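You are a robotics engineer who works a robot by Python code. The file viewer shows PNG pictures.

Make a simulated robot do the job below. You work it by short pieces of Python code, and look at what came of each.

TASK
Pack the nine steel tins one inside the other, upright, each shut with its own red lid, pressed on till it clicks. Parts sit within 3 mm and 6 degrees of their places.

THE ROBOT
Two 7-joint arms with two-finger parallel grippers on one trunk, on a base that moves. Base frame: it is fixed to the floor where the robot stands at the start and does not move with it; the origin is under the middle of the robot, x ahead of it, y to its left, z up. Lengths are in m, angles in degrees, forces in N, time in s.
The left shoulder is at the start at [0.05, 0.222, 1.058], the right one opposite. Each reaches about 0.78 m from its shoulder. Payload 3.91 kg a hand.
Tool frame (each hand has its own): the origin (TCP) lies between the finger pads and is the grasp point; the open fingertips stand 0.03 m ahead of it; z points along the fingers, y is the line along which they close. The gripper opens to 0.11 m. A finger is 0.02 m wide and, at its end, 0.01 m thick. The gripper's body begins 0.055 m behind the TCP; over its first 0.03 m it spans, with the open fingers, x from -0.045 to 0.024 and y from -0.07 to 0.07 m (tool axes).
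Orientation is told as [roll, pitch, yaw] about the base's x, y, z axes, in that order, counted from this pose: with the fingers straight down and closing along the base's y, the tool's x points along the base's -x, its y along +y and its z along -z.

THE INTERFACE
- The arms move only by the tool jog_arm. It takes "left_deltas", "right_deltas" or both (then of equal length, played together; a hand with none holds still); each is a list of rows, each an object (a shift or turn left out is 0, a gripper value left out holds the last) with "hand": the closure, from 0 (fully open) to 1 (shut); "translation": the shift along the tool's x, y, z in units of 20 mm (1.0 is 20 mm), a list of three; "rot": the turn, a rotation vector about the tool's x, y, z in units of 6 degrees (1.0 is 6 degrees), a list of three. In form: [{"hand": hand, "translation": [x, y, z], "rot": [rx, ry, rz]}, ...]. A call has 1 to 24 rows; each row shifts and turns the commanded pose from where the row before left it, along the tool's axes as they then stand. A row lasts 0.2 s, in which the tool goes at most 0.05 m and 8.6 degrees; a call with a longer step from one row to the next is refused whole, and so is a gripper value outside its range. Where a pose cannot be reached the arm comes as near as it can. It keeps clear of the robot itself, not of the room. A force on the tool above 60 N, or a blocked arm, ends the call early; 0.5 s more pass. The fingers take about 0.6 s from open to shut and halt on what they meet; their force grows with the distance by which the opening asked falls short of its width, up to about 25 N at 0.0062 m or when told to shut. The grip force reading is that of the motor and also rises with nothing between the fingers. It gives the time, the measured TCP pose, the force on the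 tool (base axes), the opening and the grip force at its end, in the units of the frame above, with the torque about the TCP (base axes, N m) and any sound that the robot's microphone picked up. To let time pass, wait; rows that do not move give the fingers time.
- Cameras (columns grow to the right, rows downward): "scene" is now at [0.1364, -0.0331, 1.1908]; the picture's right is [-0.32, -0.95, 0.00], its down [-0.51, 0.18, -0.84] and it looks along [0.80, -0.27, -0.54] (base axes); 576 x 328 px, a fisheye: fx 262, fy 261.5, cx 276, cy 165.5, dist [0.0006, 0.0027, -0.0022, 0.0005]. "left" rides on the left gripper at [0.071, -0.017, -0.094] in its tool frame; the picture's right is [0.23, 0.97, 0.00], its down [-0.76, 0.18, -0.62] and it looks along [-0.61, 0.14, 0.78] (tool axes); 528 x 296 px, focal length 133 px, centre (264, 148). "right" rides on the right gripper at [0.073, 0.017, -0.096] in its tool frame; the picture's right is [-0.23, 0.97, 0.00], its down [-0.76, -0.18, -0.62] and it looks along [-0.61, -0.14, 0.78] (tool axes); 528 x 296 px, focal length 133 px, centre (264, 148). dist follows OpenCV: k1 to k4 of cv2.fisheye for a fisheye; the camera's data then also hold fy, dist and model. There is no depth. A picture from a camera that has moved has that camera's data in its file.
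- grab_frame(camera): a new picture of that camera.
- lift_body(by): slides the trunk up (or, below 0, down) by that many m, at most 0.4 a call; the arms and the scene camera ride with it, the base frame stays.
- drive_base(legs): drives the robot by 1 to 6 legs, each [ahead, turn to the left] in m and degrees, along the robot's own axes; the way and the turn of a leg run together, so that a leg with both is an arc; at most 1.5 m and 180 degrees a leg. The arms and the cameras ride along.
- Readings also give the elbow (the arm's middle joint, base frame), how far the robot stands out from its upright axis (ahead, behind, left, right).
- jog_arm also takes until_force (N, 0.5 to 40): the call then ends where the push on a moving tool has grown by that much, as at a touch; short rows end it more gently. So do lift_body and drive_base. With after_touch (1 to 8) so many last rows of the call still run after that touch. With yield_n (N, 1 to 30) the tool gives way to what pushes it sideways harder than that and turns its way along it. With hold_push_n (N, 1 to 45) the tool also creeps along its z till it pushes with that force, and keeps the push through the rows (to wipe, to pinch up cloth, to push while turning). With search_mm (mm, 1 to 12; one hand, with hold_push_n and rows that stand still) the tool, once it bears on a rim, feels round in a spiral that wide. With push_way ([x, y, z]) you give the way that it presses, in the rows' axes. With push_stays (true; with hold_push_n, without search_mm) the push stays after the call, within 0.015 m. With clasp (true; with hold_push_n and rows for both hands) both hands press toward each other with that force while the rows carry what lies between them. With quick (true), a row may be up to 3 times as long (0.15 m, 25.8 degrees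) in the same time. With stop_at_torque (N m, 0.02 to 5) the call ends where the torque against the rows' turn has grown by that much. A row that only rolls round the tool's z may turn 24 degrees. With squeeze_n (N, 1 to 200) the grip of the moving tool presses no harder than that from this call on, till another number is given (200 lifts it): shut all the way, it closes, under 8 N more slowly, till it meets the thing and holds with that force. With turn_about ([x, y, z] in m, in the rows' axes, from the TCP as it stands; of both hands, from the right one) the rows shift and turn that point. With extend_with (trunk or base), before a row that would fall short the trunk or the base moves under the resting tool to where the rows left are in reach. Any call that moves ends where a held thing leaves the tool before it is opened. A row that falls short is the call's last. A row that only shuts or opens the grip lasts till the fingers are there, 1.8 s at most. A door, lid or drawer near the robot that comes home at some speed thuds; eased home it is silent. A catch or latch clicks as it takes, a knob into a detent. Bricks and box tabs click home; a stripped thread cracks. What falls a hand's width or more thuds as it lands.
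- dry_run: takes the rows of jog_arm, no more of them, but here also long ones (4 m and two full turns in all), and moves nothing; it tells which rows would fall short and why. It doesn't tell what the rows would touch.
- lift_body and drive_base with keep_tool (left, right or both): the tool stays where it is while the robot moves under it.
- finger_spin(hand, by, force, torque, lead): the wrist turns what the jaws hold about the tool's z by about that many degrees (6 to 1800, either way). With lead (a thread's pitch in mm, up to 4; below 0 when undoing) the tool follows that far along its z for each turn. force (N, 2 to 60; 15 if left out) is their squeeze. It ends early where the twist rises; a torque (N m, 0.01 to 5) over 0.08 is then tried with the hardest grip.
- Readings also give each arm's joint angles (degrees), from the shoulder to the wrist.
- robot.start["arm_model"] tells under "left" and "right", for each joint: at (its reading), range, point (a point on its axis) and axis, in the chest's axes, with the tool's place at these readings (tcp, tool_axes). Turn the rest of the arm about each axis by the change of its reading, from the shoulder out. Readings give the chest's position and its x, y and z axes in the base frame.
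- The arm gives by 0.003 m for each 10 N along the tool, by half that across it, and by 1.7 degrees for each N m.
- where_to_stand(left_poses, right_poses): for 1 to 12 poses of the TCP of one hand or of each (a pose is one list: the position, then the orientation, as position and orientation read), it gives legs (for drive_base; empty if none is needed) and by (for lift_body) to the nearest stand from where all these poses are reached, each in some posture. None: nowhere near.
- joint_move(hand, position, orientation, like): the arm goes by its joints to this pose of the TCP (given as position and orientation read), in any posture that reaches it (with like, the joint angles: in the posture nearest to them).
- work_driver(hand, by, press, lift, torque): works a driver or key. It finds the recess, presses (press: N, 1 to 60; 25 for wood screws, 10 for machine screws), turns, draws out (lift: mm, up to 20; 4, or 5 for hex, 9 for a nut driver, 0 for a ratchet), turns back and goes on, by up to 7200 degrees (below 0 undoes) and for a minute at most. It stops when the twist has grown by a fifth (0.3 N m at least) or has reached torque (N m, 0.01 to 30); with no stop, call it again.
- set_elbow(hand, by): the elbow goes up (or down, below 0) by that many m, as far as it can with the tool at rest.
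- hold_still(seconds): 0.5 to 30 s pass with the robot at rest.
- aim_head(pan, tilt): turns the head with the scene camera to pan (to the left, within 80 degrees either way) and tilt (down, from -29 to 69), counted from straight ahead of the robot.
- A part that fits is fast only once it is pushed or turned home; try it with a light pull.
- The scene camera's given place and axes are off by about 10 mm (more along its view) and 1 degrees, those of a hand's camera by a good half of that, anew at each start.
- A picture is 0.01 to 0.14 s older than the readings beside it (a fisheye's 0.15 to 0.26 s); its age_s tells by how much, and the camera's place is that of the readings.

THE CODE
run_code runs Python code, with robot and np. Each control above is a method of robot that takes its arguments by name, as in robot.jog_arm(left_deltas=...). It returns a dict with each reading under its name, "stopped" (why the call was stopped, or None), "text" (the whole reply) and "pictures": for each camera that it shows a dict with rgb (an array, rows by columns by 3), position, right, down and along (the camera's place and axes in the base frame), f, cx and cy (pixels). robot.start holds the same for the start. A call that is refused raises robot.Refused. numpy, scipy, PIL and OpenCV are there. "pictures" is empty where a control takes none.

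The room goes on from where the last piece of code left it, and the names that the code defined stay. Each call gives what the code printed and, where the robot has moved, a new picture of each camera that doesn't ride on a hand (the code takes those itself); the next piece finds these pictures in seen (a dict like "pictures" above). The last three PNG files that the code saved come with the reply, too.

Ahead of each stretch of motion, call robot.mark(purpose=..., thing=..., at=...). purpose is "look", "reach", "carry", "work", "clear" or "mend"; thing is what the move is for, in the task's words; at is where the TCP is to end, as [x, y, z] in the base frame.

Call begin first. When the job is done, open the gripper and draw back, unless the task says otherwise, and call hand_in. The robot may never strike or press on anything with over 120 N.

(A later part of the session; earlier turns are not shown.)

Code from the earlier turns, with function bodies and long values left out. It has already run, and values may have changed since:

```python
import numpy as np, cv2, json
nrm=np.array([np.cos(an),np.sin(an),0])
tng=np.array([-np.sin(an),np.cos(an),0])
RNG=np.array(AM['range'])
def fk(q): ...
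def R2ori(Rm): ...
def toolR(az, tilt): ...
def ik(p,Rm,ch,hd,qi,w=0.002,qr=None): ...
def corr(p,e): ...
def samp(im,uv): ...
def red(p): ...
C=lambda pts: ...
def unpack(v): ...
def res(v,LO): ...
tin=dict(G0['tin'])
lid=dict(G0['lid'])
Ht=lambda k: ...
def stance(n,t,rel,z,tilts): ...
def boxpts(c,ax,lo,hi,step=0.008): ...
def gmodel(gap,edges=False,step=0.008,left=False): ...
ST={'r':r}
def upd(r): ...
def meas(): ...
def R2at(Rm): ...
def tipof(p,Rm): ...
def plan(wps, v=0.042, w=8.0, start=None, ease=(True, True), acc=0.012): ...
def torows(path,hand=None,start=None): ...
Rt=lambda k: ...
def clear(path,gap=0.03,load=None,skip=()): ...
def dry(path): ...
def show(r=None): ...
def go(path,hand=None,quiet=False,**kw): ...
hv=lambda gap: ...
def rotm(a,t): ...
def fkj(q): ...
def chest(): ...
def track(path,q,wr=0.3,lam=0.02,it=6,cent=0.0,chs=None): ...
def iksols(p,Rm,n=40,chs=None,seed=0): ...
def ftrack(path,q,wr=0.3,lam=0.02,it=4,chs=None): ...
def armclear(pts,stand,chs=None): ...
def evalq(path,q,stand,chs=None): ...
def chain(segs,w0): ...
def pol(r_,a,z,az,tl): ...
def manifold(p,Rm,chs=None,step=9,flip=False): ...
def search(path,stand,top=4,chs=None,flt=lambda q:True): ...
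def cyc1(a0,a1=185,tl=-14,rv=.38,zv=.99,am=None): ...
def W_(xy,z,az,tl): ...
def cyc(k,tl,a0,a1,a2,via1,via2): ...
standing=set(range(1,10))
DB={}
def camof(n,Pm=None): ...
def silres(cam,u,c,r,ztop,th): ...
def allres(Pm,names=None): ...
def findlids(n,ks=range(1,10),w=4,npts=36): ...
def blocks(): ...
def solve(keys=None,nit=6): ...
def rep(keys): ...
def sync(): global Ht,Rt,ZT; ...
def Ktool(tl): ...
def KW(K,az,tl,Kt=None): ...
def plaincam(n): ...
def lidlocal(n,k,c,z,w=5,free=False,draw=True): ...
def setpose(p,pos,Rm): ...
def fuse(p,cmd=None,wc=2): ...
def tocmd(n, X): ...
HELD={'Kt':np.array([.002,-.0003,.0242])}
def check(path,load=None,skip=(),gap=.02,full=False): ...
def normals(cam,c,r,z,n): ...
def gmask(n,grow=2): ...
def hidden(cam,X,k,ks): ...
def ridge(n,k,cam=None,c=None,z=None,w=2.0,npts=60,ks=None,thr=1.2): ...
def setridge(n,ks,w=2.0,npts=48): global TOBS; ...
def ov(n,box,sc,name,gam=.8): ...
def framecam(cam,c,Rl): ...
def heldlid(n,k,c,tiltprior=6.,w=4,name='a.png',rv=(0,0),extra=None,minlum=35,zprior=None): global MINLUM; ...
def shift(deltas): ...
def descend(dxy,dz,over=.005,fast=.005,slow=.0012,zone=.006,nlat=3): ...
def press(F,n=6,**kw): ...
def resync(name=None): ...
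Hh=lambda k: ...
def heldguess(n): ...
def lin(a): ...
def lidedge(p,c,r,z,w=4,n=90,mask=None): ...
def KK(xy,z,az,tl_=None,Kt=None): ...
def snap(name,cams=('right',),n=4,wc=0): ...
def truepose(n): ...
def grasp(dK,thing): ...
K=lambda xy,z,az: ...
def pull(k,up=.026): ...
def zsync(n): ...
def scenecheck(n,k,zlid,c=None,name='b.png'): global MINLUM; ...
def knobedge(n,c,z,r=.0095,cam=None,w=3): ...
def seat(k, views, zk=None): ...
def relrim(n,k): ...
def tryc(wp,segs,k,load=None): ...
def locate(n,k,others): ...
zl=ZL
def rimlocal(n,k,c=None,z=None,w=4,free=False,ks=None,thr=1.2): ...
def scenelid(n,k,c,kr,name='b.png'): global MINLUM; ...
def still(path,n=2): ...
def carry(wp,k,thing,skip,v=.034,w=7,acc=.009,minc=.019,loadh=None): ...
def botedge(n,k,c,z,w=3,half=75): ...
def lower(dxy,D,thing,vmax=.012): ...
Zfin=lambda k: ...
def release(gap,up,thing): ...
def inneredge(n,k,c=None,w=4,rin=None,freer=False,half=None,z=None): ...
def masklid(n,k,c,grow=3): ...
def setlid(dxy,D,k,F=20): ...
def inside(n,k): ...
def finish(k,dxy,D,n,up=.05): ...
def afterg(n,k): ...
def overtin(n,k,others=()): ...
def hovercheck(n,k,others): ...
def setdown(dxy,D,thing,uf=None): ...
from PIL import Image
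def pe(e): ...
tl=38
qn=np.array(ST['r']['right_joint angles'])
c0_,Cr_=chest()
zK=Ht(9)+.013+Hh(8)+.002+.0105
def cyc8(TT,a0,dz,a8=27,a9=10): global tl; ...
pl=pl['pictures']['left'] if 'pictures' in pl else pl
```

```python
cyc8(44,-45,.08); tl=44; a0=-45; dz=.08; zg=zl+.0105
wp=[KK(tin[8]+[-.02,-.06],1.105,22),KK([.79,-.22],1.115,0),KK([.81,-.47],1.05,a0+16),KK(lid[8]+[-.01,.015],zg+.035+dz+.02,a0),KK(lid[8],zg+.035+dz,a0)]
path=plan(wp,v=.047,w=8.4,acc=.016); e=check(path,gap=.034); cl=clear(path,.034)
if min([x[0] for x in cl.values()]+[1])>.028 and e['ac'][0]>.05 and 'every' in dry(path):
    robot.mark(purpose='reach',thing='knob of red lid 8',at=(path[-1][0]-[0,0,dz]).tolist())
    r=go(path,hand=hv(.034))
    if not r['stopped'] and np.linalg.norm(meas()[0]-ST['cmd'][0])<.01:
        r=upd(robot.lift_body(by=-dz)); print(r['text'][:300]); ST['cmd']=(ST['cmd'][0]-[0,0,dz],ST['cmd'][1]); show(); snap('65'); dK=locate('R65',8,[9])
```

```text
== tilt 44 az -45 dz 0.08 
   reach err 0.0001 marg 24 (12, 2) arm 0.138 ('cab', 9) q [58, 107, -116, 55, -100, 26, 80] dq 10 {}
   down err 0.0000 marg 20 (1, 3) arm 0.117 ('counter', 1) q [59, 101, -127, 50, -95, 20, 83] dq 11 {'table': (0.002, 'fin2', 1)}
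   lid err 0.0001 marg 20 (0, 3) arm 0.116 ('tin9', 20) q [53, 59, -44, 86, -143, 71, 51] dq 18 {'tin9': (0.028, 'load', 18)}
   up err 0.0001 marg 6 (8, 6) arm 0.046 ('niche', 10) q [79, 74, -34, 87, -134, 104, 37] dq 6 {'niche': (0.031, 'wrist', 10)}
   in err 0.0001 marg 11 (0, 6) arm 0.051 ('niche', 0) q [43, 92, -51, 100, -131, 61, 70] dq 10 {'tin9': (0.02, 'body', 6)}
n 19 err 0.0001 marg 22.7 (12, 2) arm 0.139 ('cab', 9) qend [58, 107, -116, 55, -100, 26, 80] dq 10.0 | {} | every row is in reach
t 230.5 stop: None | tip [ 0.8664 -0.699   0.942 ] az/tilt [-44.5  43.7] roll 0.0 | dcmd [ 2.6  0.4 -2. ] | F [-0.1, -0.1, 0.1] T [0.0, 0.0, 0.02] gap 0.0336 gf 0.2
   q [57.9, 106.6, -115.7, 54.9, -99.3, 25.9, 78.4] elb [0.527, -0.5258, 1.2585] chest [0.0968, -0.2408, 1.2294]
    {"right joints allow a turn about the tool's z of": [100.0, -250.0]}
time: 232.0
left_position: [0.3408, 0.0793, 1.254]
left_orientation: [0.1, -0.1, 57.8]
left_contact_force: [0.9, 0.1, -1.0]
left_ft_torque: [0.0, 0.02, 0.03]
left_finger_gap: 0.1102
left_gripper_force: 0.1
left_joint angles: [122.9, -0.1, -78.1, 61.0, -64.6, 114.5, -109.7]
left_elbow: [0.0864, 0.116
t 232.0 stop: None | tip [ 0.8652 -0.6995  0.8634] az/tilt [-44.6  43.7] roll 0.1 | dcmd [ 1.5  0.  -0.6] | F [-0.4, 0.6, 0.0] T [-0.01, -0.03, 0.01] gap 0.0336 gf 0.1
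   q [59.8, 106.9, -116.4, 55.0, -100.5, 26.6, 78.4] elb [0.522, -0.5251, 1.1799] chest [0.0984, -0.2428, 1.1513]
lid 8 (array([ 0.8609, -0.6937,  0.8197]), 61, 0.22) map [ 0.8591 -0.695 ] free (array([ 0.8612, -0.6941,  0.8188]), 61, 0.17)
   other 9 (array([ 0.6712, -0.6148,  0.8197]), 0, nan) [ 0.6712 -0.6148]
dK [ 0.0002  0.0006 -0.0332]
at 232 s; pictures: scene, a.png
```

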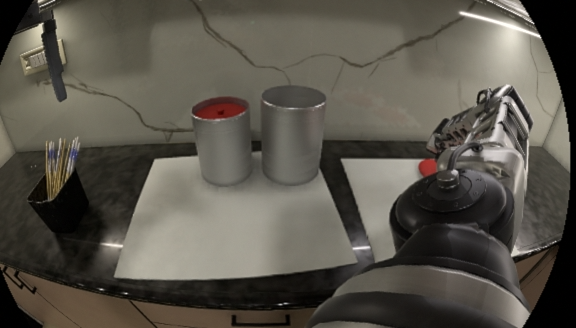

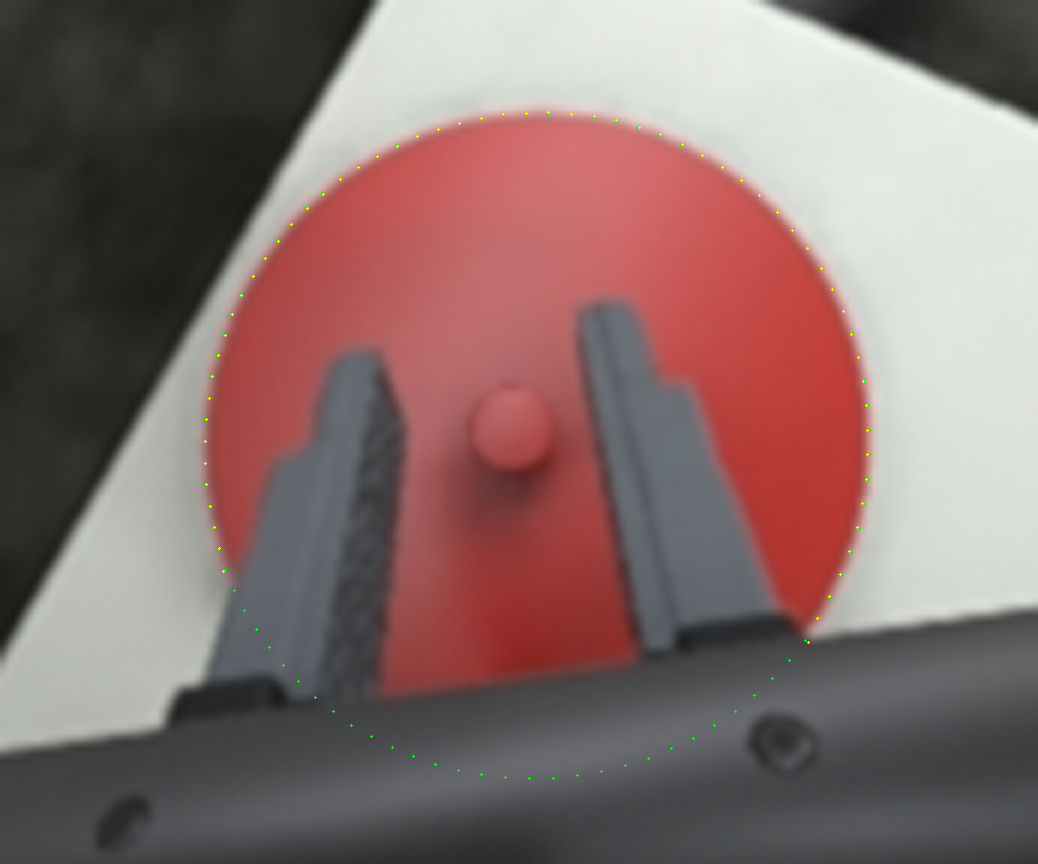

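```python
r=grasp(dK+[0,0,-.0013],'knob of red lid 8'); snap('66'); afterg('R66',8)
```

```text
t 234.4 stop: None | tip [ 0.8665 -0.6975  0.8274] az/tilt [-44.6  43.7] roll 0.1 | dcmd [ 2.6  1.5 -2.1] | F [0.7, 0.4, 0.6] T [0.0, -0.01, 0.03] gap 0.0166 gf 24.7
   q [60.0, 100.4, -127.3, 50.2, -94.9, 20.3, 82.4] elb [0.5433, -0.5084, 1.1573] chest [0.0985, -0.2428, 1.1513]
    {"right joints allow a turn about the tool's z of": [90.0, -250.0]}
R66 lid c [ 0.8632 -0.6919  0.819 ] +- [0.0003 0.0003 0.0001] tilt xy [-0.2  0.5] +- [0.3 0.4] n 85 rms 0.07 K in tool [-0.0027 -0.0009  0.0244]
Kt [-0.0027 -0.0008  0.0244] true tilt (np.float64(-44.59046031356266), np.float64(43.78154818676556)) roll 0.09
at 234 s; pictures: scene, a.png
```

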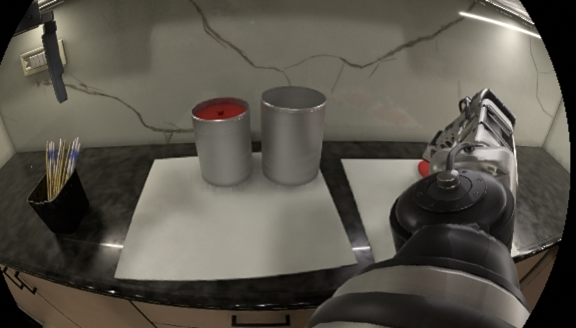

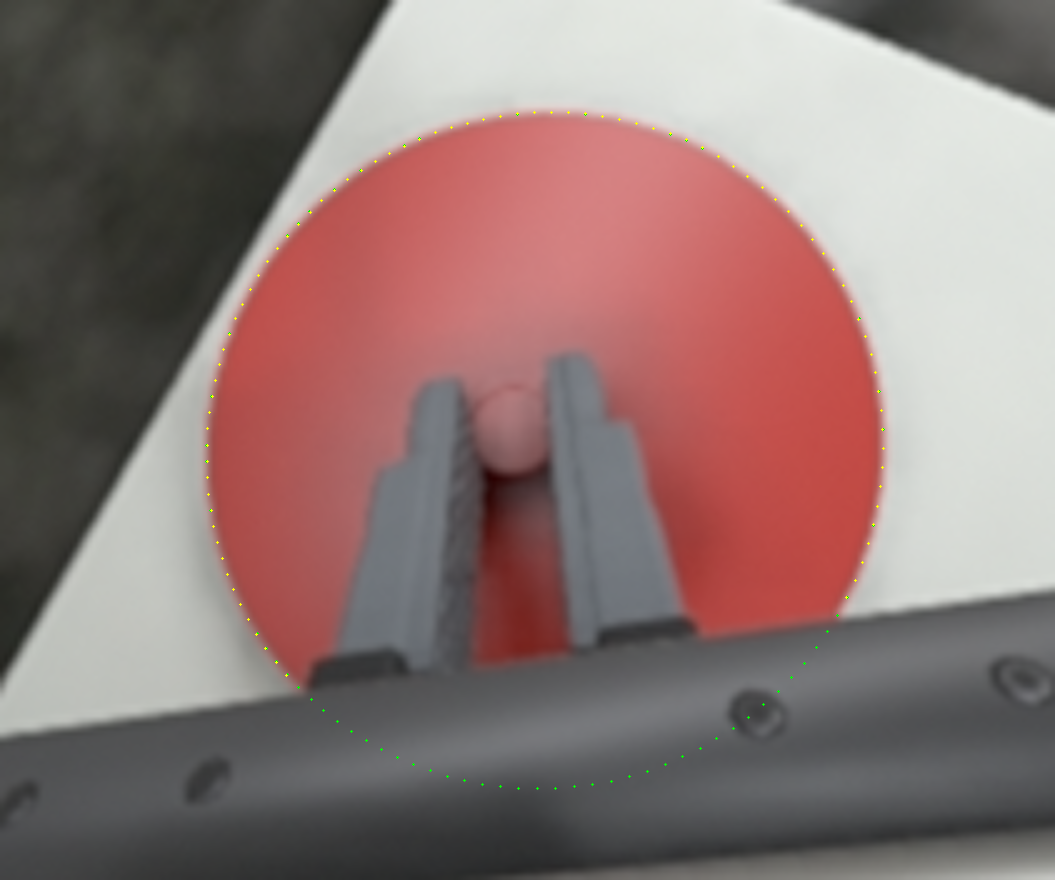

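```python
LEFT=[9]; tl=43.6
robot.mark(purpose='carry',thing='red lid 8 onto tin 8',at=(ST['cmd'][0]+[0,0,.08]).tolist())
z_=chest()[0][2]; r=upd(robot.lift_body(by=.08)); dzz=chest()[0][2]-z_; print('trunk rose',dzz); ST['cmd']=(ST['cmd'][0]+[0,0,.08],ST['cmd'][1]); show()
a8=27
wp=[K(lid[8]+[-.015,.055],.955,a0+5),K([.815,-.47],1.065,a0+18),K([.79,-.22],1.125,3),K(tin[8]+[-.042,-.035],1.093,a8-3),K(tin[8]+[-.042,-.008],Ht(8)+.042,a8)]
if not r['stopped'] and r['right_finger_gap']>.014:
    ok=carry(wp,8,'red lid 8 onto tin 8',('tin8','table'),v=.047,w=8.4,acc=.016,loadh=.012,minc=.024)
    if ok: g,ct=overtin('67',8)
```

```text
trunk rose 0.07840000000000003
t 236.0 stop: None | tip [ 0.866  -0.6994  0.9079] az/tilt [-44.5  43.7] roll 0.1 | dcmd [ 2.  -0.5 -1.6] | F [0.2, 0.3, -0.9] T [-0.02, 0.01, 0.01] gap 0.0166 gf 25.0
   q [61.1, 101.1, -127.1, 50.5, -95.9, 20.9, 82.0] elb [0.5364, -0.5115, 1.2389] chest [0.098, -0.2418, 1.2297]
n 19 err 0.0001 marg 21.6 (5, 2) arm 0.130 ('cab', 8) qend [52, 62, -41, 98, -142, 81, 55] dq 12.0 | {'tin8': (0.028, 'load', 18), 'tin9': (0.028, 'load', 17)} | every row is in reach
t 240.4 stop: None | tip [ 0.781  -0.0015  1.0629] az/tilt [27.1 43.7] roll 0.1 | dcmd [0.2 0.2 2.4] | F [0.1, 1.2, -1.4] T [0.01, 0.01, 0.02] gap 0.0166 gf 25.1
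   q [54.0, 63.0, -44.8, 97.6, -140.4, 79.0, 56.2] elb [0.5968, -0.3481, 1.1586] chest [0.0981, -0.2414, 1.2323]
    {'left_mean force': [-0.05, 0.1, 0.18], 'right_mean force': [-0.12, 0.54, -1.47], "right joints allow a turn about the tool's z of": [140.0, -240.0]}
R67 inner 8 [0.8169 0.0046] wall 0.0041 +- [0.0002 0.0005] 24 rms 0.12
R67 rim 8 [0.8168 0.0048 1.0201] +- [0.0002 0.0003] n 33 rms 0.15
R67 lid c [ 0.7757 -0.004   1.0535] +- [0.0002 0.0001 0.0001] tilt xy [ 0.  -0.1] +- [0.2 0.2] n 85 rms 0.21 K in tool [-0.0027 -0.0004  0.0247]
lid-rim guess [-0.0416 -0.0084  0.0336] fit [-0.0412 -0.0087  0.0333] map [0.8172 0.0044] raw-cmd [ 0.0001 -0.0002  0.0016]
scene lid [ 0.7744 -0.0058  0.078 ] 71
S67 rim 8 NOT SEEN
   scene lid-rim mm [-42.8 -10.2] along view -43.8 left 3.7 view dir [0.95 0.31]
at 240 s; pictures: scene, a.png, b.png
```

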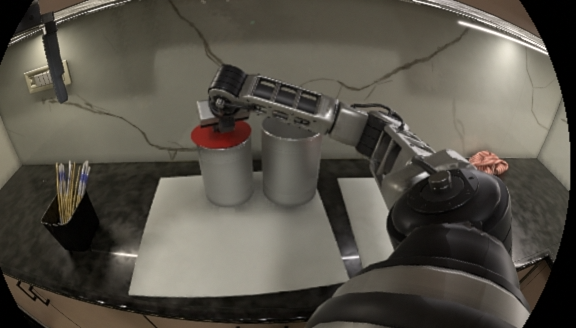

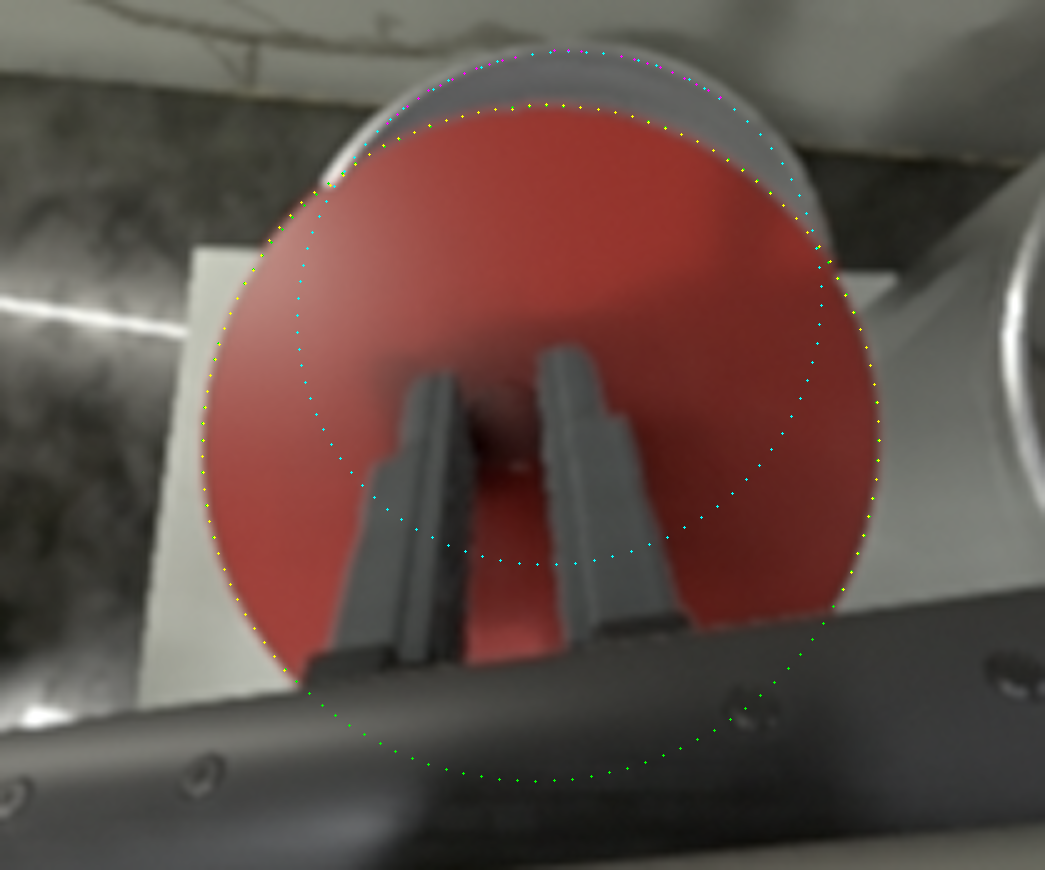

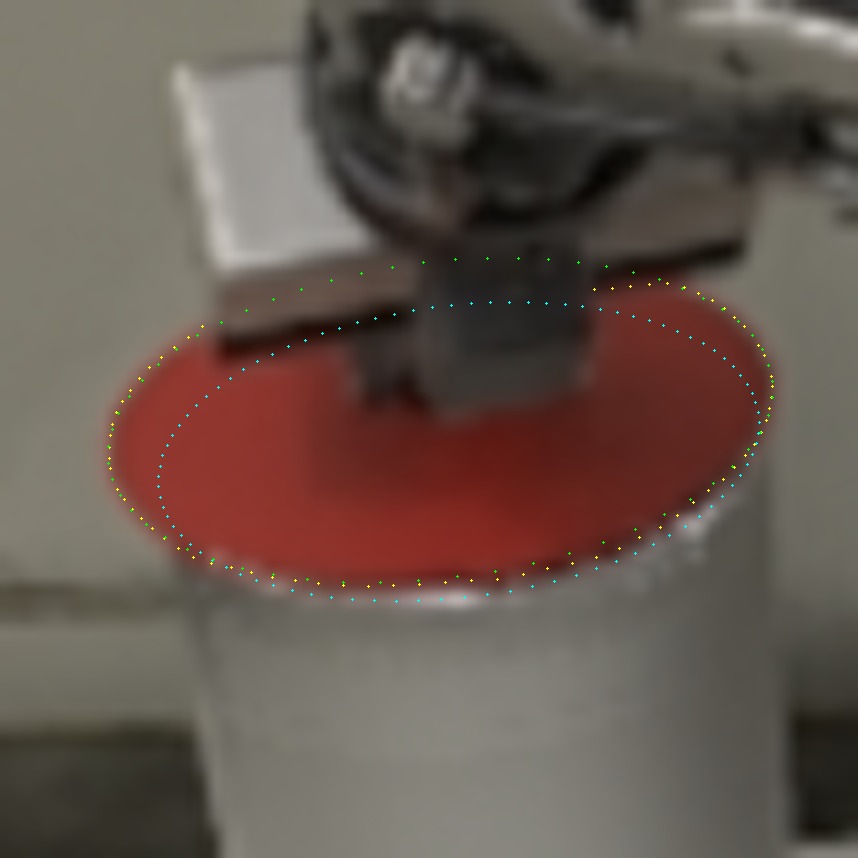

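```python
r=setlid([.0414,.0087],g[2]-Ht(8)-.002,8); print(r.get('heard'))
```

```text
t 243.7 stop: None | tip [0.8223 0.0062 1.0326] az/tilt [27.  43.9] roll 0.1 | dcmd [-0.  -0.8  2.5] | F [2.3, 0.6, 3.3] T [-0.06, 0.0, -0.03] gap 0.0166 gf 24.8
   q [53.7, 59.5, -45.6, 86.0, -142.0, 71.1, 51.1] elb [0.5973, -0.3319, 1.1457] chest [0.098, -0.2415, 1.2324]
    {"right joints allow a turn about the tool's z of": [140.0, -230.0]}
down 0.0304 of 0.0309
t 245.1 stop: None | tip [0.8231 0.0066 1.0329] az/tilt [27.3 45.1] roll -0.1 | dcmd [0. 0. 0.] | F [0.1, -1.9, 17.3] T [-0.02, -0.24, 0.0] gap 0.0166 gf 25.3
   q [52.8, 59.7, -45.6, 86.3, -143.1, 69.7, 52.0] elb [0.5966, -0.3352, 1.147] chest [0.0948, -0.2433, 1.2322]
    {'left_mean force': [-0.08, 0.0, 0.38], 'right_mean force': [0.15, -1.38, 14.1], "right joints allow a turn about the tool's z of": [140.0, -240.0], 'heard': 'snap'}
moved [ 0.5  0.  -0.1]

total down 0.0305
snap
at 245 s; pictures: scene
```

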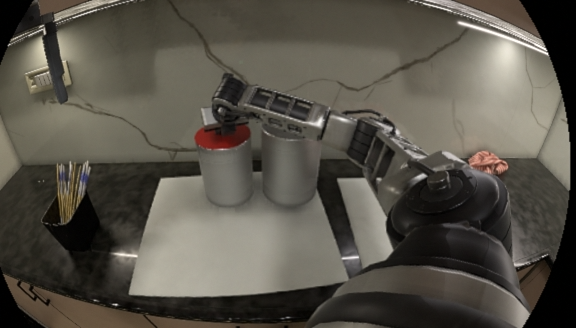

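```python
r=pull(8,.028); snap('68',('right','scene')); g=heldguess('R68'); print(g, g[2]-Ht(8)-.002)
v=heldlid('R68',8,g,minlum=5,tiltprior=.05,zprior=.002,w=3)
try: botedge('S68',8,g,g[2]-Hh(8)-.001)
except Exception as e_: print(e_)
Image.fromarray(DB['S68']['rgb'].astype(np.uint8)[70:230,160:320]).resize((960,960),Image.BICUBIC).save('c.png')
```

```text
FELL SHORT
t 246.6 stop: None | tip [0.8245 0.0083 1.0414] az/tilt [27.2 43. ] roll -0.1 | dcmd [  2.6   1.3 -13.6] | F [-0.6, 0.3, -15.4] T [-0.08, 0.19, -0.01] gap 0.0167 gf 25.0
   q [55.2, 59.1, -45.1, 85.5, -140.6, 72.9, 49.7] elb [0.5986, -0.3281, 1.1472] chest [0.0995, -0.2416, 1.2306]
    {'left_mean force': [0.12, -0.36, -0.18], 'right_mean force': [0.08, 0.12, -15.26], "right joints allow a turn about the tool's z of": [140.0, -230.0]}
[0.8183 0.0066 1.0325] 0.009890634352548668
R68 lid c [0.8191 0.0064 1.0328] +- [0.0001 0.0001 0.0001] tilt xy [0. 0.] +- [0.  0.1] n 85 rms 0.28 K in tool [-0.002  -0.0003  0.0247]
S68 bottom [0.8182 0.0017] 32 rms 0.57 view [0.95 0.31]
at 247 s; pictures: scene, a.png, c.png
```

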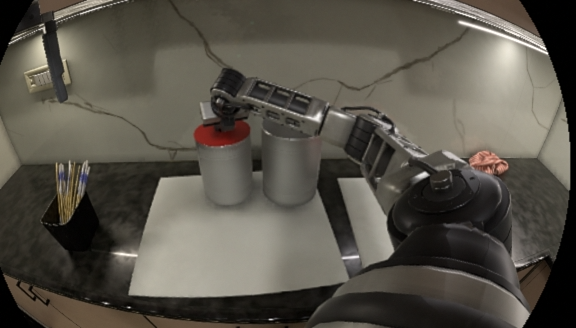

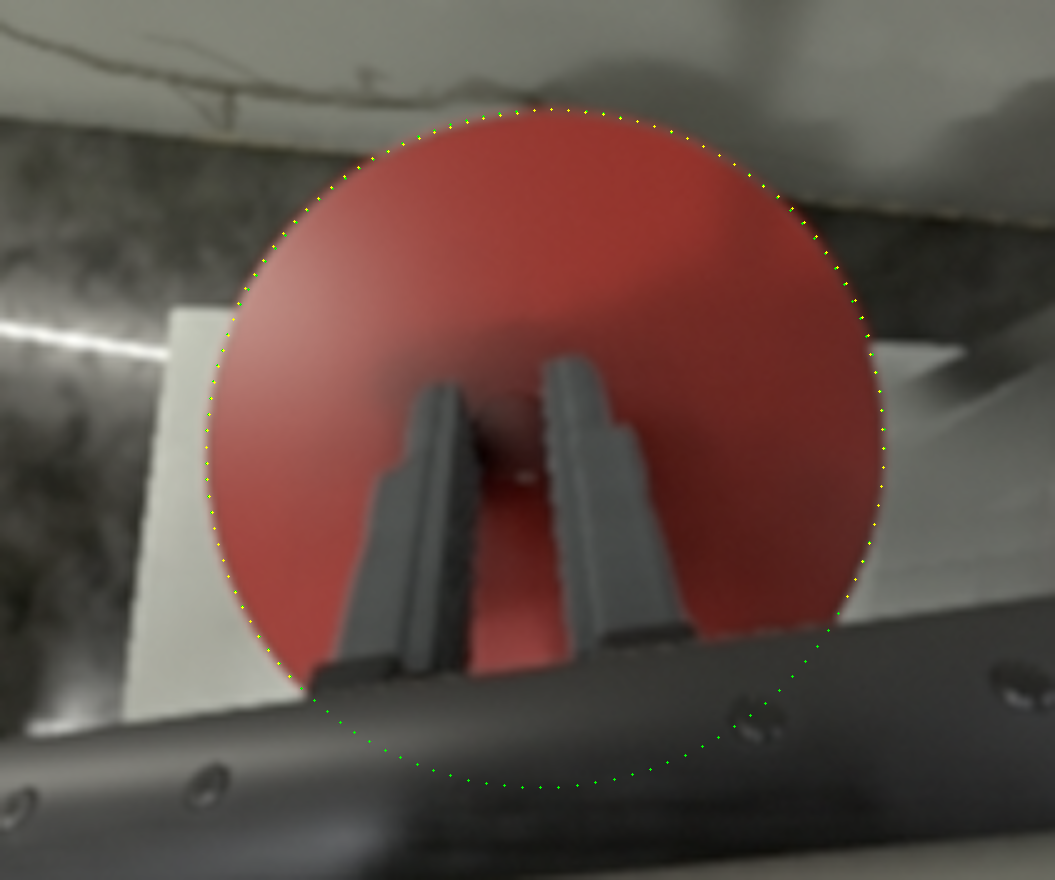

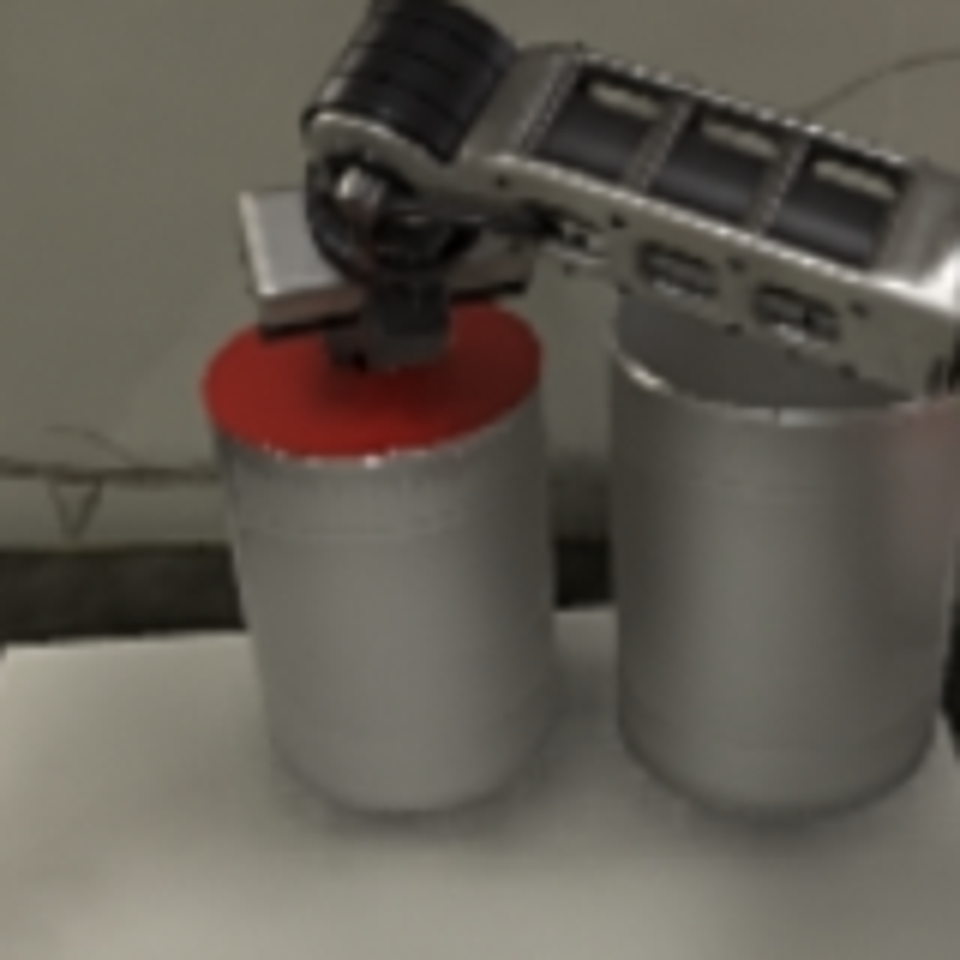

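```python
zsync('R68'); ST['cmd']=(DB['R68']['raw'][0].copy(),ST['cmd'][1]); standing.discard(8); HELD['Kt']=np.array([-.0025,-.0004,.0247])
p_,R_=ST['cmd']; K0=p_+R_@HELD['Kt']; print(K0,R2at(R_)); zK=Ht(9)+.013+Hh(8)+.002+.0105
for a9 in (6,12):
    wp=[K(K0[:2]+[-.025,.004],K0[2]+.10,25),K(K0[:2]+[-.055,-.006],zK-.016,21),K((tin[8]+tin[9])/2+[-.042,.005],zK+.010,(21+a9)/2),K(tin[9],zK,a9)]
    path=plan(wp,v=.026,w=7,acc=.006); e=check(path,load=(Rt(8),Hh(8)+.008))
    for j in range(len(path)): print(j,(path[j][0]+path[j][1]@HELD['Kt']).round(3),clear(path[j:j+1],.017,(Rt(8),Hh(8)+.008)),e['tr'][j][0].round().astype(int),e['tr'][j][3][5].round(3))
    p2=chain([[K(tin[9],Zfin(8)+.0105,wp[-1][3])]],wp[-1]); e2=evalq(p2,e['tr'][-1][0],standing); print('   down',pe(e2),clear(p2,.034,None,(9,)))
print(RNG)
```

```text
[0.819  0.0064 1.0431] (np.float64(27.0), np.float64(43.6))
n 21 err 0.0001 marg 2.5 (13, 6) arm 0.044 ('niche', 16) qend [82, 73, -37, 87, -136, 106, 40] dq 4.0 | {'tin9': (0.015, 'load', 20), 'niche': (0.031, 'wrist', 16)} | every row is in reach
0 [0.818 0.007 1.049] {'tin9': (0.033, 'load', 0)} [  56   59  -45   86 -141   74   50] [ 0.687 -0.06   1.206]
1 [0.815 0.008 1.06 ] {'tin9': (0.034, 'load', 0)} [  57   59  -45   87 -141   76   50] [ 0.684 -0.058  1.218]
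2 [0.81  0.009 1.078] {} [  59   59  -44   88 -140   79   50] [ 0.68  -0.057  1.235]
3 [0.805 0.01  1.101] {} [  62   58  -44   89 -140   82   49] [ 0.673 -0.055  1.258]
4 [0.798 0.01  1.126] {} [  65   58  -44   90 -140   87   49] [ 0.666 -0.053  1.283]
5 [0.792 0.01  1.151] {} [  68   57  -43   90 -139   91   49] [ 0.659 -0.051  1.308]
6 [0.785 0.01  1.175] {} [  72   55  -43   90 -139   95   48] [ 0.652 -0.051  1.333]
7 [0.778 0.009 1.2  ] {} [  75   54  -43   90 -139   99   48] [ 0.644 -0.05   1.357]
8 [0.771 0.007 1.225] {} [  79   53  -43   89 -139  103   47] [ 0.637 -0.051  1.382]
9 [0.765 0.003 1.25 ] {} [  83   51  -43   88 -140  106   47] [ 0.63  -0.052  1.407]
10 [ 0.766 -0.01   1.27 ] {'tin9': (0.03, 'load', 0)} [  86   51  -43   87 -140  109   46] [ 0.629 -0.06   1.427]
11 [ 0.773 -0.033  1.278] {'tin9': (0.018, 'load', 0)} [  86   54  -42   88 -140  111   46] [ 0.633 -0.078  1.435]
12 [ 0.78  -0.057  1.284] {'tin9': (0.022, 'load', 0)} [  87   56  -41   89 -139  112   45] [ 0.639 -0.097  1.441]
13 [ 0.788 -0.081  1.286] {'tin9': (0.025, 'load', 0)} [  86   59  -40   90 -138  112   45] [ 0.646 -0.117  1.444]
14 [ 0.798 -0.105  1.287] {'tin9': (0.025, 'load', 0)} [  86   62  -39   90 -138  112   44] [ 0.655 -0.136  1.444]
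15 [ 0.809 -0.128  1.286] {'tin9': (0.025, 'load', 0), 'niche': (0.034, 'wrist', 0)} [  85   65  -38   90 -137  111   43] [ 0.665 -0.154  1.443]
16 [ 0.821 -0.148  1.284] {'tin9': (0.023, 'load', 0), 'niche': (0.031, 'wrist', 0)} [  84   68  -38   89 -137  110   42] [ 0.677 -0.171  1.442]
17 [ 0.831 -0.164  1.282] {'tin9': (0.021, 'load', 0), 'niche': (0.031, 'wrist', 0)} [  83   70  -37   89 -136  109   42] [ 0.686 -0.184  1.439]
18 [ 0.839 -0.176  1.28 ] {'tin9': (0.018, 'load', 0), 'niche': (0.033, 'wrist', 0)} [  83   72  -37   88 -136  108   41] [ 0.694 -0.193  1.437]
19 [ 0.844 -0.183  1.278] {'tin9': (0.016, 'load', 0)} [  82   73  -37   87 -136  107   41] [ 0.699 -0.2    1.435]
20 [ 0.847 -0.187  1.277] {'tin9': (0.015, 'load', 0)} [  82   73  -37   87 -136  106   40] [ 0.701 -0.203  1.434]
   down err 0.0001 marg 9 (0, 6) arm 0.051 ('niche', 0) q [46, 90, -53, 100, -133, 66, 74] dq 9 {'tin9': (0.02, 'body', 6)}
n 21 err 0.0001 marg 3.9 (13, 6) arm 0.044 ('niche', 16) qend [80, 75, -35, 87, -131, 103, 36] dq 4.0 | {'tin9': (0.015, 'load', 20), 'niche': (0.03, 'wrist', 16)} | every row is in reach
0 [0.818 0.007 1.049] {'tin9': (0.033, 'load', 0)} [  56   59  -45   86 -141   74   50] [ 0.687 -0.06   1.206]
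1 [0.815 0.008 1.06 ] {'tin9': (0.034, 'load', 0)} [  57   59  -45   87 -141   76   50] [ 0.684 -0.058  1.218]
2 [0.81  0.009 1.078] {} [  59   59  -44   88 -140   79   50] [ 0.68  -0.057  1.235]
3 [0.805 0.01  1.101] {} [  62   58  -44   89 -140   82   49] [ 0.673 -0.055  1.258]
4 [0.798 0.01  1.126] {} [  65   58  -44   90 -140   87   49] [ 0.666 -0.053  1.283]
5 [0.792 0.01  1.15 ] {} [  68   57  -43   90 -139   91   49] [ 0.659 -0.051  1.308]
6 [0.785 0.01  1.175] {} [  72   55  -43   90 -139   95   48] [ 0.652 -0.051  1.332]
7 [0.778 0.009 1.2  ] {} [  75   54  -43   90 -139   99   48] [ 0.644 -0.05   1.357]
8 [0.771 0.007 1.225] {} [  79   53  -43   89 -139  103   47] [ 0.637 -0.05   1.382]
9 [0.765 0.003 1.249] {} [  83   51  -43   88 -140  106   47] [ 0.63  -0.051  1.407]
10 [ 0.766 -0.01   1.27 ] {'tin9': (0.031, 'load', 0)} [  86   51  -43   87 -140  109   46] [ 0.629 -0.06   1.427]
11 [ 0.773 -0.033  1.278] {'tin9': (0.018, 'load', 0)} [  86   54  -42   88 -139  110   45] [ 0.634 -0.081  1.435]
12 [ 0.78  -0.057  1.284] {'tin9': (0.022, 'load', 0)} [  86   57  -40   89 -138  111   44] [ 0.641 -0.102  1.441]
13 [ 0.788 -0.081  1.286] {'tin9': (0.025, 'load', 0)} [  86   60  -39   90 -136  111   43] [ 0.648 -0.124  1.444]
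14 [ 0.798 -0.105  1.287] {'tin9': (0.025, 'load', 0)} [  85   64  -38   91 -135  110   42] [ 0.657 -0.145  1.444]
15 [ 0.809 -0.128  1.286] {'tin9': (0.025, 'load', 0), 'niche': (0.032, 'wrist', 0)} [  84   67  -37   91 -134  109   40] [ 0.668 -0.165  1.443]
16 [ 0.821 -0.148  1.284] {'tin9': (0.023, 'load', 0), 'niche': (0.03, 'wrist', 0)} [  83   70  -36   90 -133  108   39] [ 0.679 -0.183  1.442]
17 [ 0.831 -0.164  1.282] {'tin9': (0.021, 'load', 0), 'niche': (0.031, 'wrist', 0)} [  82   72  -35   89 -132  106   38] [ 0.689 -0.197  1.439]
18 [ 0.839 -0.176  1.28 ] {'tin9': (0.018, 'load', 0), 'niche': (0.033, 'wrist', 0)} [  81   74  -35   88 -132  105   37] [ 0.696 -0.208  1.437]
19 [ 0.844 -0.183  1.278] {'tin9': (0.016, 'load', 0)} [  80   75  -35   88 -131  104   36] [ 0.701 -0.214  1.435]
20 [ 0.847 -0.187  1.277] {'tin9': (0.015, 'load', 0)} [  80   75  -35   87 -131  103   36] [ 0.704 -0.218  1.434]
   down err 0.0001 marg 12 (0, 6) arm 0.051 ('niche', 0) q [46, 93, -54, 101, -130, 59, 69] dq 9 {'tin9': (0.02, 'body', 6)}
[[ -66.  170.]
 [ -23.  147.]
 [-147.  147.]
 [   2.  144.]
 [-164.  164.]
 [-115.  115.]
 [-172.  172.]]
at 247 s; pictures: scene
```

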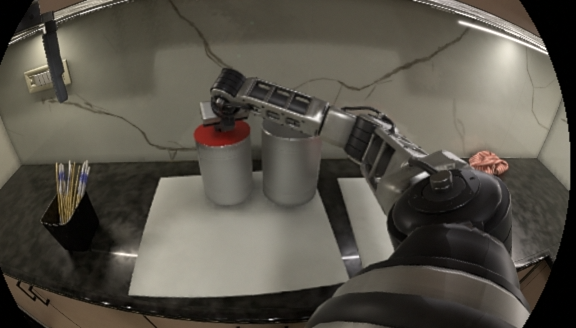

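```python
a9=16
wp=[K(K0[:2]+[-.022,.006],K0[2]+.10,26.5),K(K0[:2]+[-.048,-.002],zK-.012,25),K((tin[8]+tin[9])/2+[-.036,.008],zK+.010,21),K(tin[9],zK,a9)]
ok=carry(wp,8,'8 shut tins into tin 9',('tin9','table'),v=.026,acc=.006)
if ok: g=hovercheck('69',8,[])
```

```text
n 21 err 0.0001 marg 7.1 (13, 6) arm 0.043 ('niche', 15) qend [79, 77, -34, 87, -128, 101, 32] dq 4.0 | {'tin9': (0.015, 'load', 20), 'niche': (0.028, 'wrist', 15)} | every row is in reach
t 252.1 stop: None | tip [ 0.8517 -0.1865  1.2787] az/tilt [16.4 43.5] roll -0.1 | dcmd [-0.5 -0.7  4.3] | F [-0.2, -0.1, -16.1] T [-0.1, 0.21, -0.03] gap 0.0167 gf 24.9
   q [82.5, 77.9, -37.9, 87.2, -126.2, 100.2, 32.6] elb [0.5969, -0.4087, 1.2353] chest [0.0993, -0.2421, 1.2311]
    {'left_mean force': [-0.01, 0.1, 0.1], 'right_mean force': [-0.11, -0.01, -15.41], "right joints allow a turn about the tool's z of": [160.0, -200.0]}
guess [ 0.846  -0.1882  1.2699] raw-cmd [-0.0008 -0.0014  0.0038] guess-map [-0.8 -1.2]
   frame offset by lid 9 [0. 0.] (0, nan)
scene lid [ 0.8257 -0.1898  0.0768] 70
S69 rim 9 [ 0.8466 -0.1867  1.0455] +- [0.0006 0.0005] n 39 rms 0.19
   scene lid-rim mm [-21.   -3.1] along view -21.0 left -3.0 view dir [1.   0.01]
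S69 bottom [ 0.8408 -0.1874] 50 rms 0.26 view [1.   0.01]
at 252 s; pictures: scene, a.png, b.png
```

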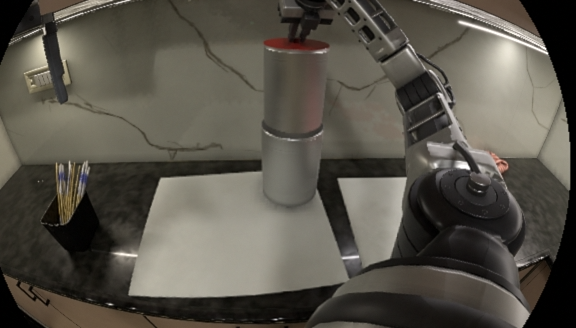

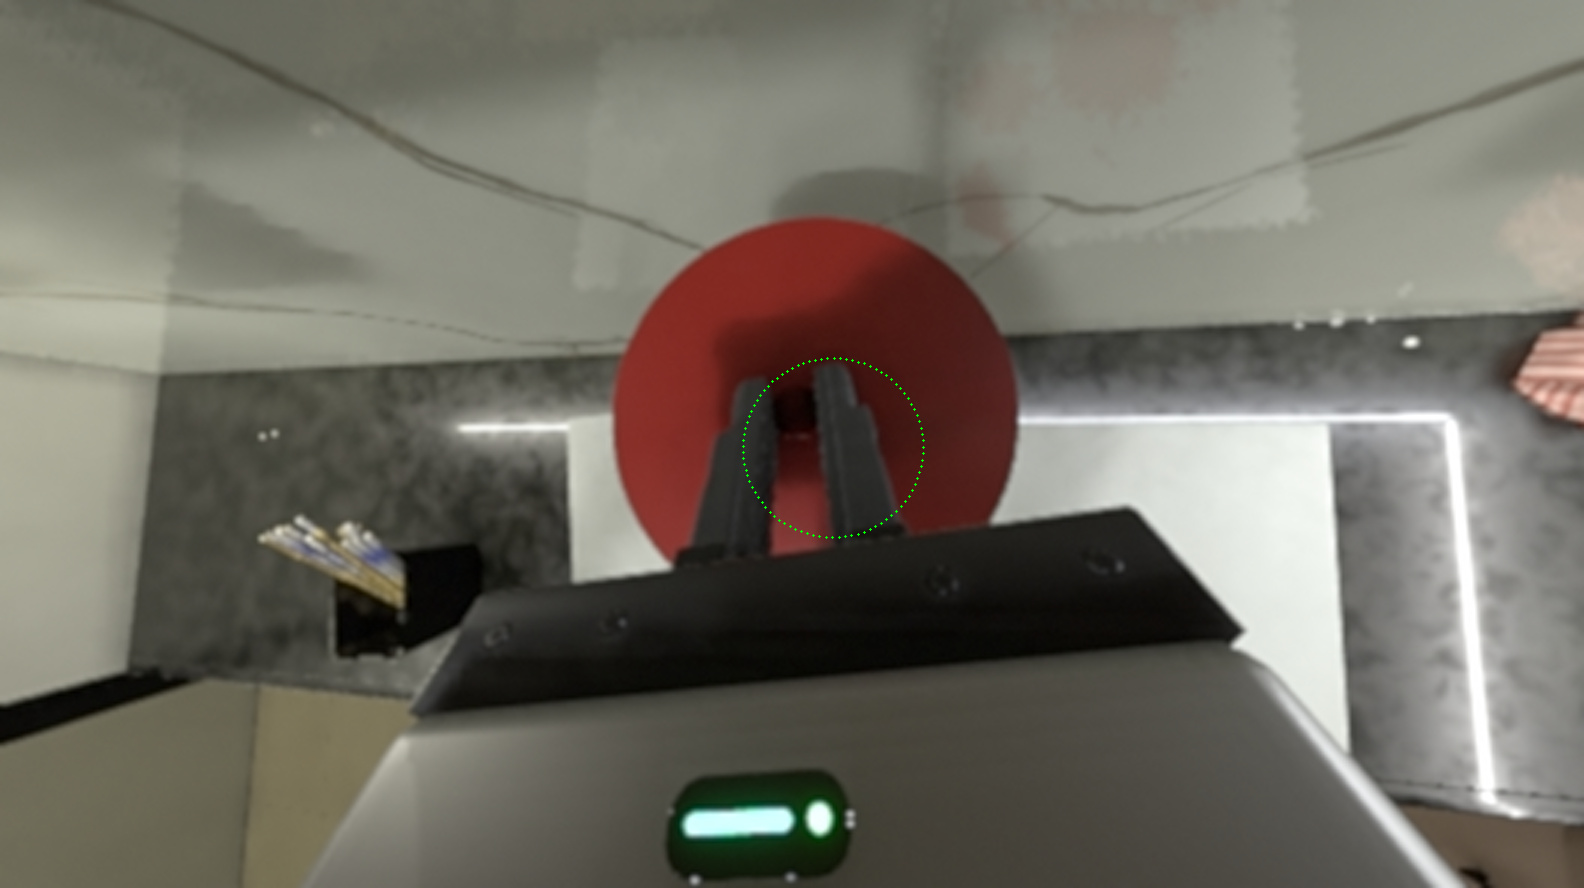

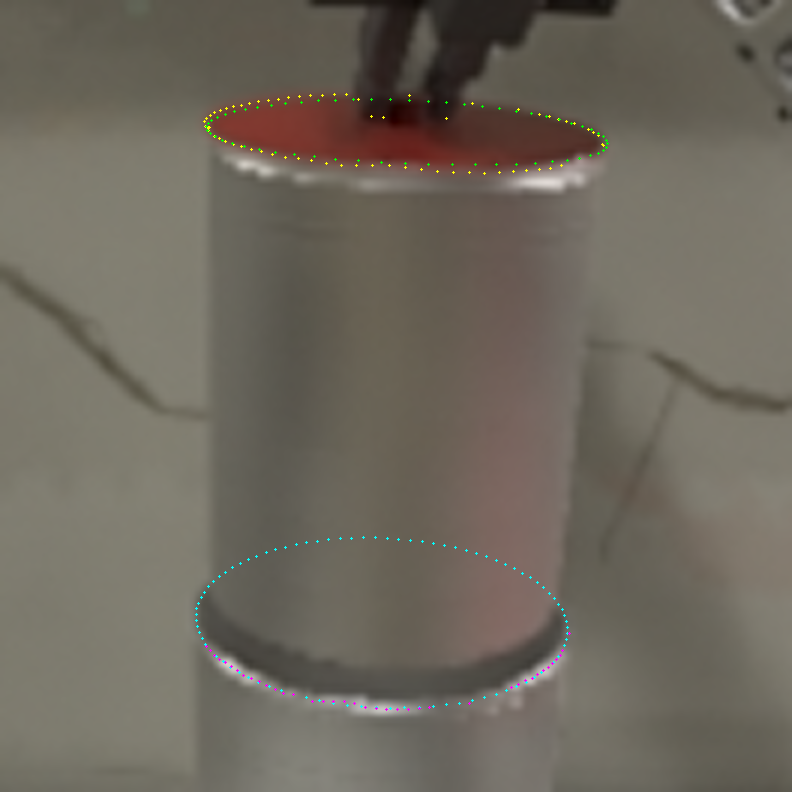

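```python
zsync('R69')
r=lower([.0018,.0012],g[2]-Zfin(8)-.007,'8 shut tins into tin 9'); snap('70'); d_=inside('70',8); print(d_)
```

```text
t 258.6 stop: None | tip [ 0.8512 -0.185   1.0417] az/tilt [15.8 43.2] roll -0.1 | dcmd [-2.7 -0.3 -0.4] | F [-0.4, 0.5, -15.8] T [-0.04, 0.21, -0.01] gap 0.0167 gf 24.8
   q [51.8, 94.5, -59.6, 100.8, -126.7, 56.6, 63.1] elb [0.564, -0.4783, 1.2428] chest [0.0995, -0.2421, 1.2311]
    {'left_mean force': [0.11, 0.35, 0.22], 'right_mean force': [-0.17, -0.02, -15.7], "right joints allow a turn about the tool's z of": [110.0, -230.0]}
R70 rim 9 [ 0.848  -0.1848  1.0455] +- [0.0002 0.0001] n 50 rms 0.13
R70 inner 9 [ 0.8484 -0.1849] wall 0.0041 +- [0.0001 0.0001] 83 rms 0.26
R70 lid c [ 0.846  -0.186   1.0338] +- [0.0002 0.0003 0.0002] tilt xy [0.4 0. ] +- [0.4 0.2] n 85 rms 0.17 K in tool [-0.0021 -0.0005  0.0246]
   guess-inner [ -2.6  -1.4 -12. ] fit-inner [ -2.4  -1.1 -11.6] guess-ridge [ -2.2  -1.5 -12. ] z above final 0.0066
[-0.0025 -0.0013 -0.0118]
at 259 s; pictures: scene, a.png
```

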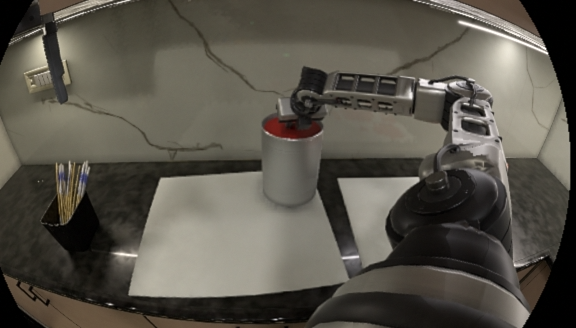

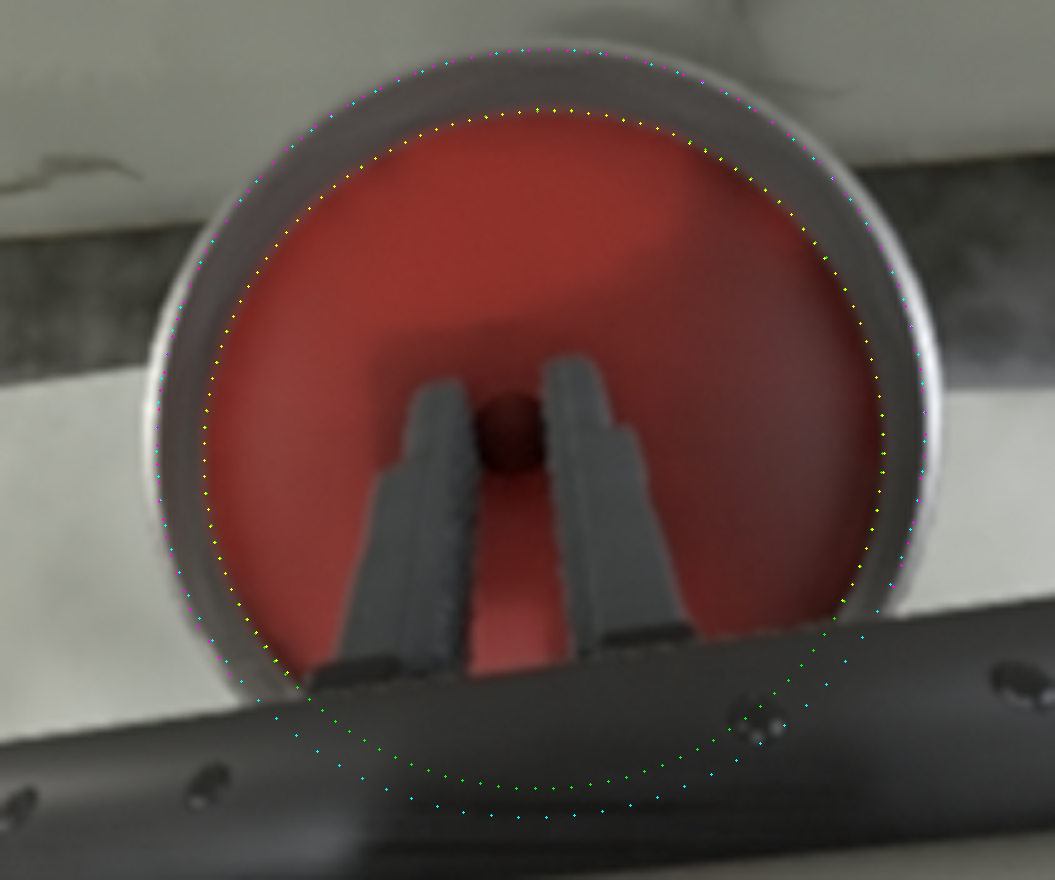

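```python
finish(8,[.0028,.0012],.0068,'71')
```

```text
t 261.8 stop: stopped in row 14 (right hand): the force on the tool changed by as much as was asked; the commanded pose now lies on the row's line, as far along as the tool got | tip [ 0.8549 -0.184   1.0355] az/tilt [16.1 43.5] roll 0.0 | dcmd [0. 0. 0.] | F [-1.4, 0.5, -11.0] T [-0.13, 0.13, -0.02] gap 0.0167 gf 25.0
   q [51.1, 93.8, -60.0, 99.7, -127.8, 55.4, 63.4] elb [0.569, -0.4764, 1.2425] chest [0.0991, -0.2423, 1.2328]
    {"right joints allow a turn about the tool's z of": [110.0, -230.0], 'stopped in row 14 (right hand)': "the force on the tool changed by as much as was asked; the commanded pose now lies on the row's line, as far along as the tool got"}
down 0.0063 of 0.0068
R71a rim 9 [ 0.8477 -0.1853  1.0455] +- [0.0002 0.0002] n 43 rms 0.24
R71a inner 9 [ 0.8482 -0.1854] wall 0.0041 +- [0.0001 0.0001] 80 rms 0.21
R71a lid c [ 0.8496 -0.1853  1.0262] +- [0.0002 0.0002 0.0001] tilt xy [0.2 0.1] +- [0.3 0.2] n 77 rms 0.17 K in tool [-0.0026 -0.0003  0.0248]
   guess-inner [  1.4   0.2 -19.2] fit-inner [  1.4   0.1 -19.3] guess-ridge [  1.9   0.1 -19.2] z above final -0.0005
t 264.7 stop: None | tip [ 0.8546 -0.1858  1.084 ] az/tilt [16.1 43.5] roll 0.0 | dcmd [-2.2 -2.3 -1.9] | F [0.0, -0.3, 0.4] T [0.03, 0.02, -0.01] gap 0.0316 gf 0.0
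   q [54.4, 94.3, -54.6, 99.5, -122.8, 62.0, 56.9] elb [0.5659, -0.4765, 1.2478] chest [0.0967, -0.2434, 1.2324]
    {"right joints allow a turn about the tool's z of": [110.0, -230.0]}
R71b inner 9 [ 0.8472 -0.1865] wall 0.0041 +- [0.0002 0.0001] 78 rms 0.21
R71b rim 9 [ 0.8472 -0.1865  1.0455] +- [0.0002 0.0002] n 47 rms 0.20
R71b lid c [ 0.8483 -0.1862  1.0268] +- [0.0001 0.0001 0.    ] tilt xy [ 0. -0.] +- [0.1 0.1] n 75 rms 0.16 K in tool [-0.0367 -0.0014  0.0593]
FINAL offset mm [1.1 0.3] [1.1 0.3]
S71b rim 9 NOT SEEN
at 265 s; pictures: scene, a.png
```

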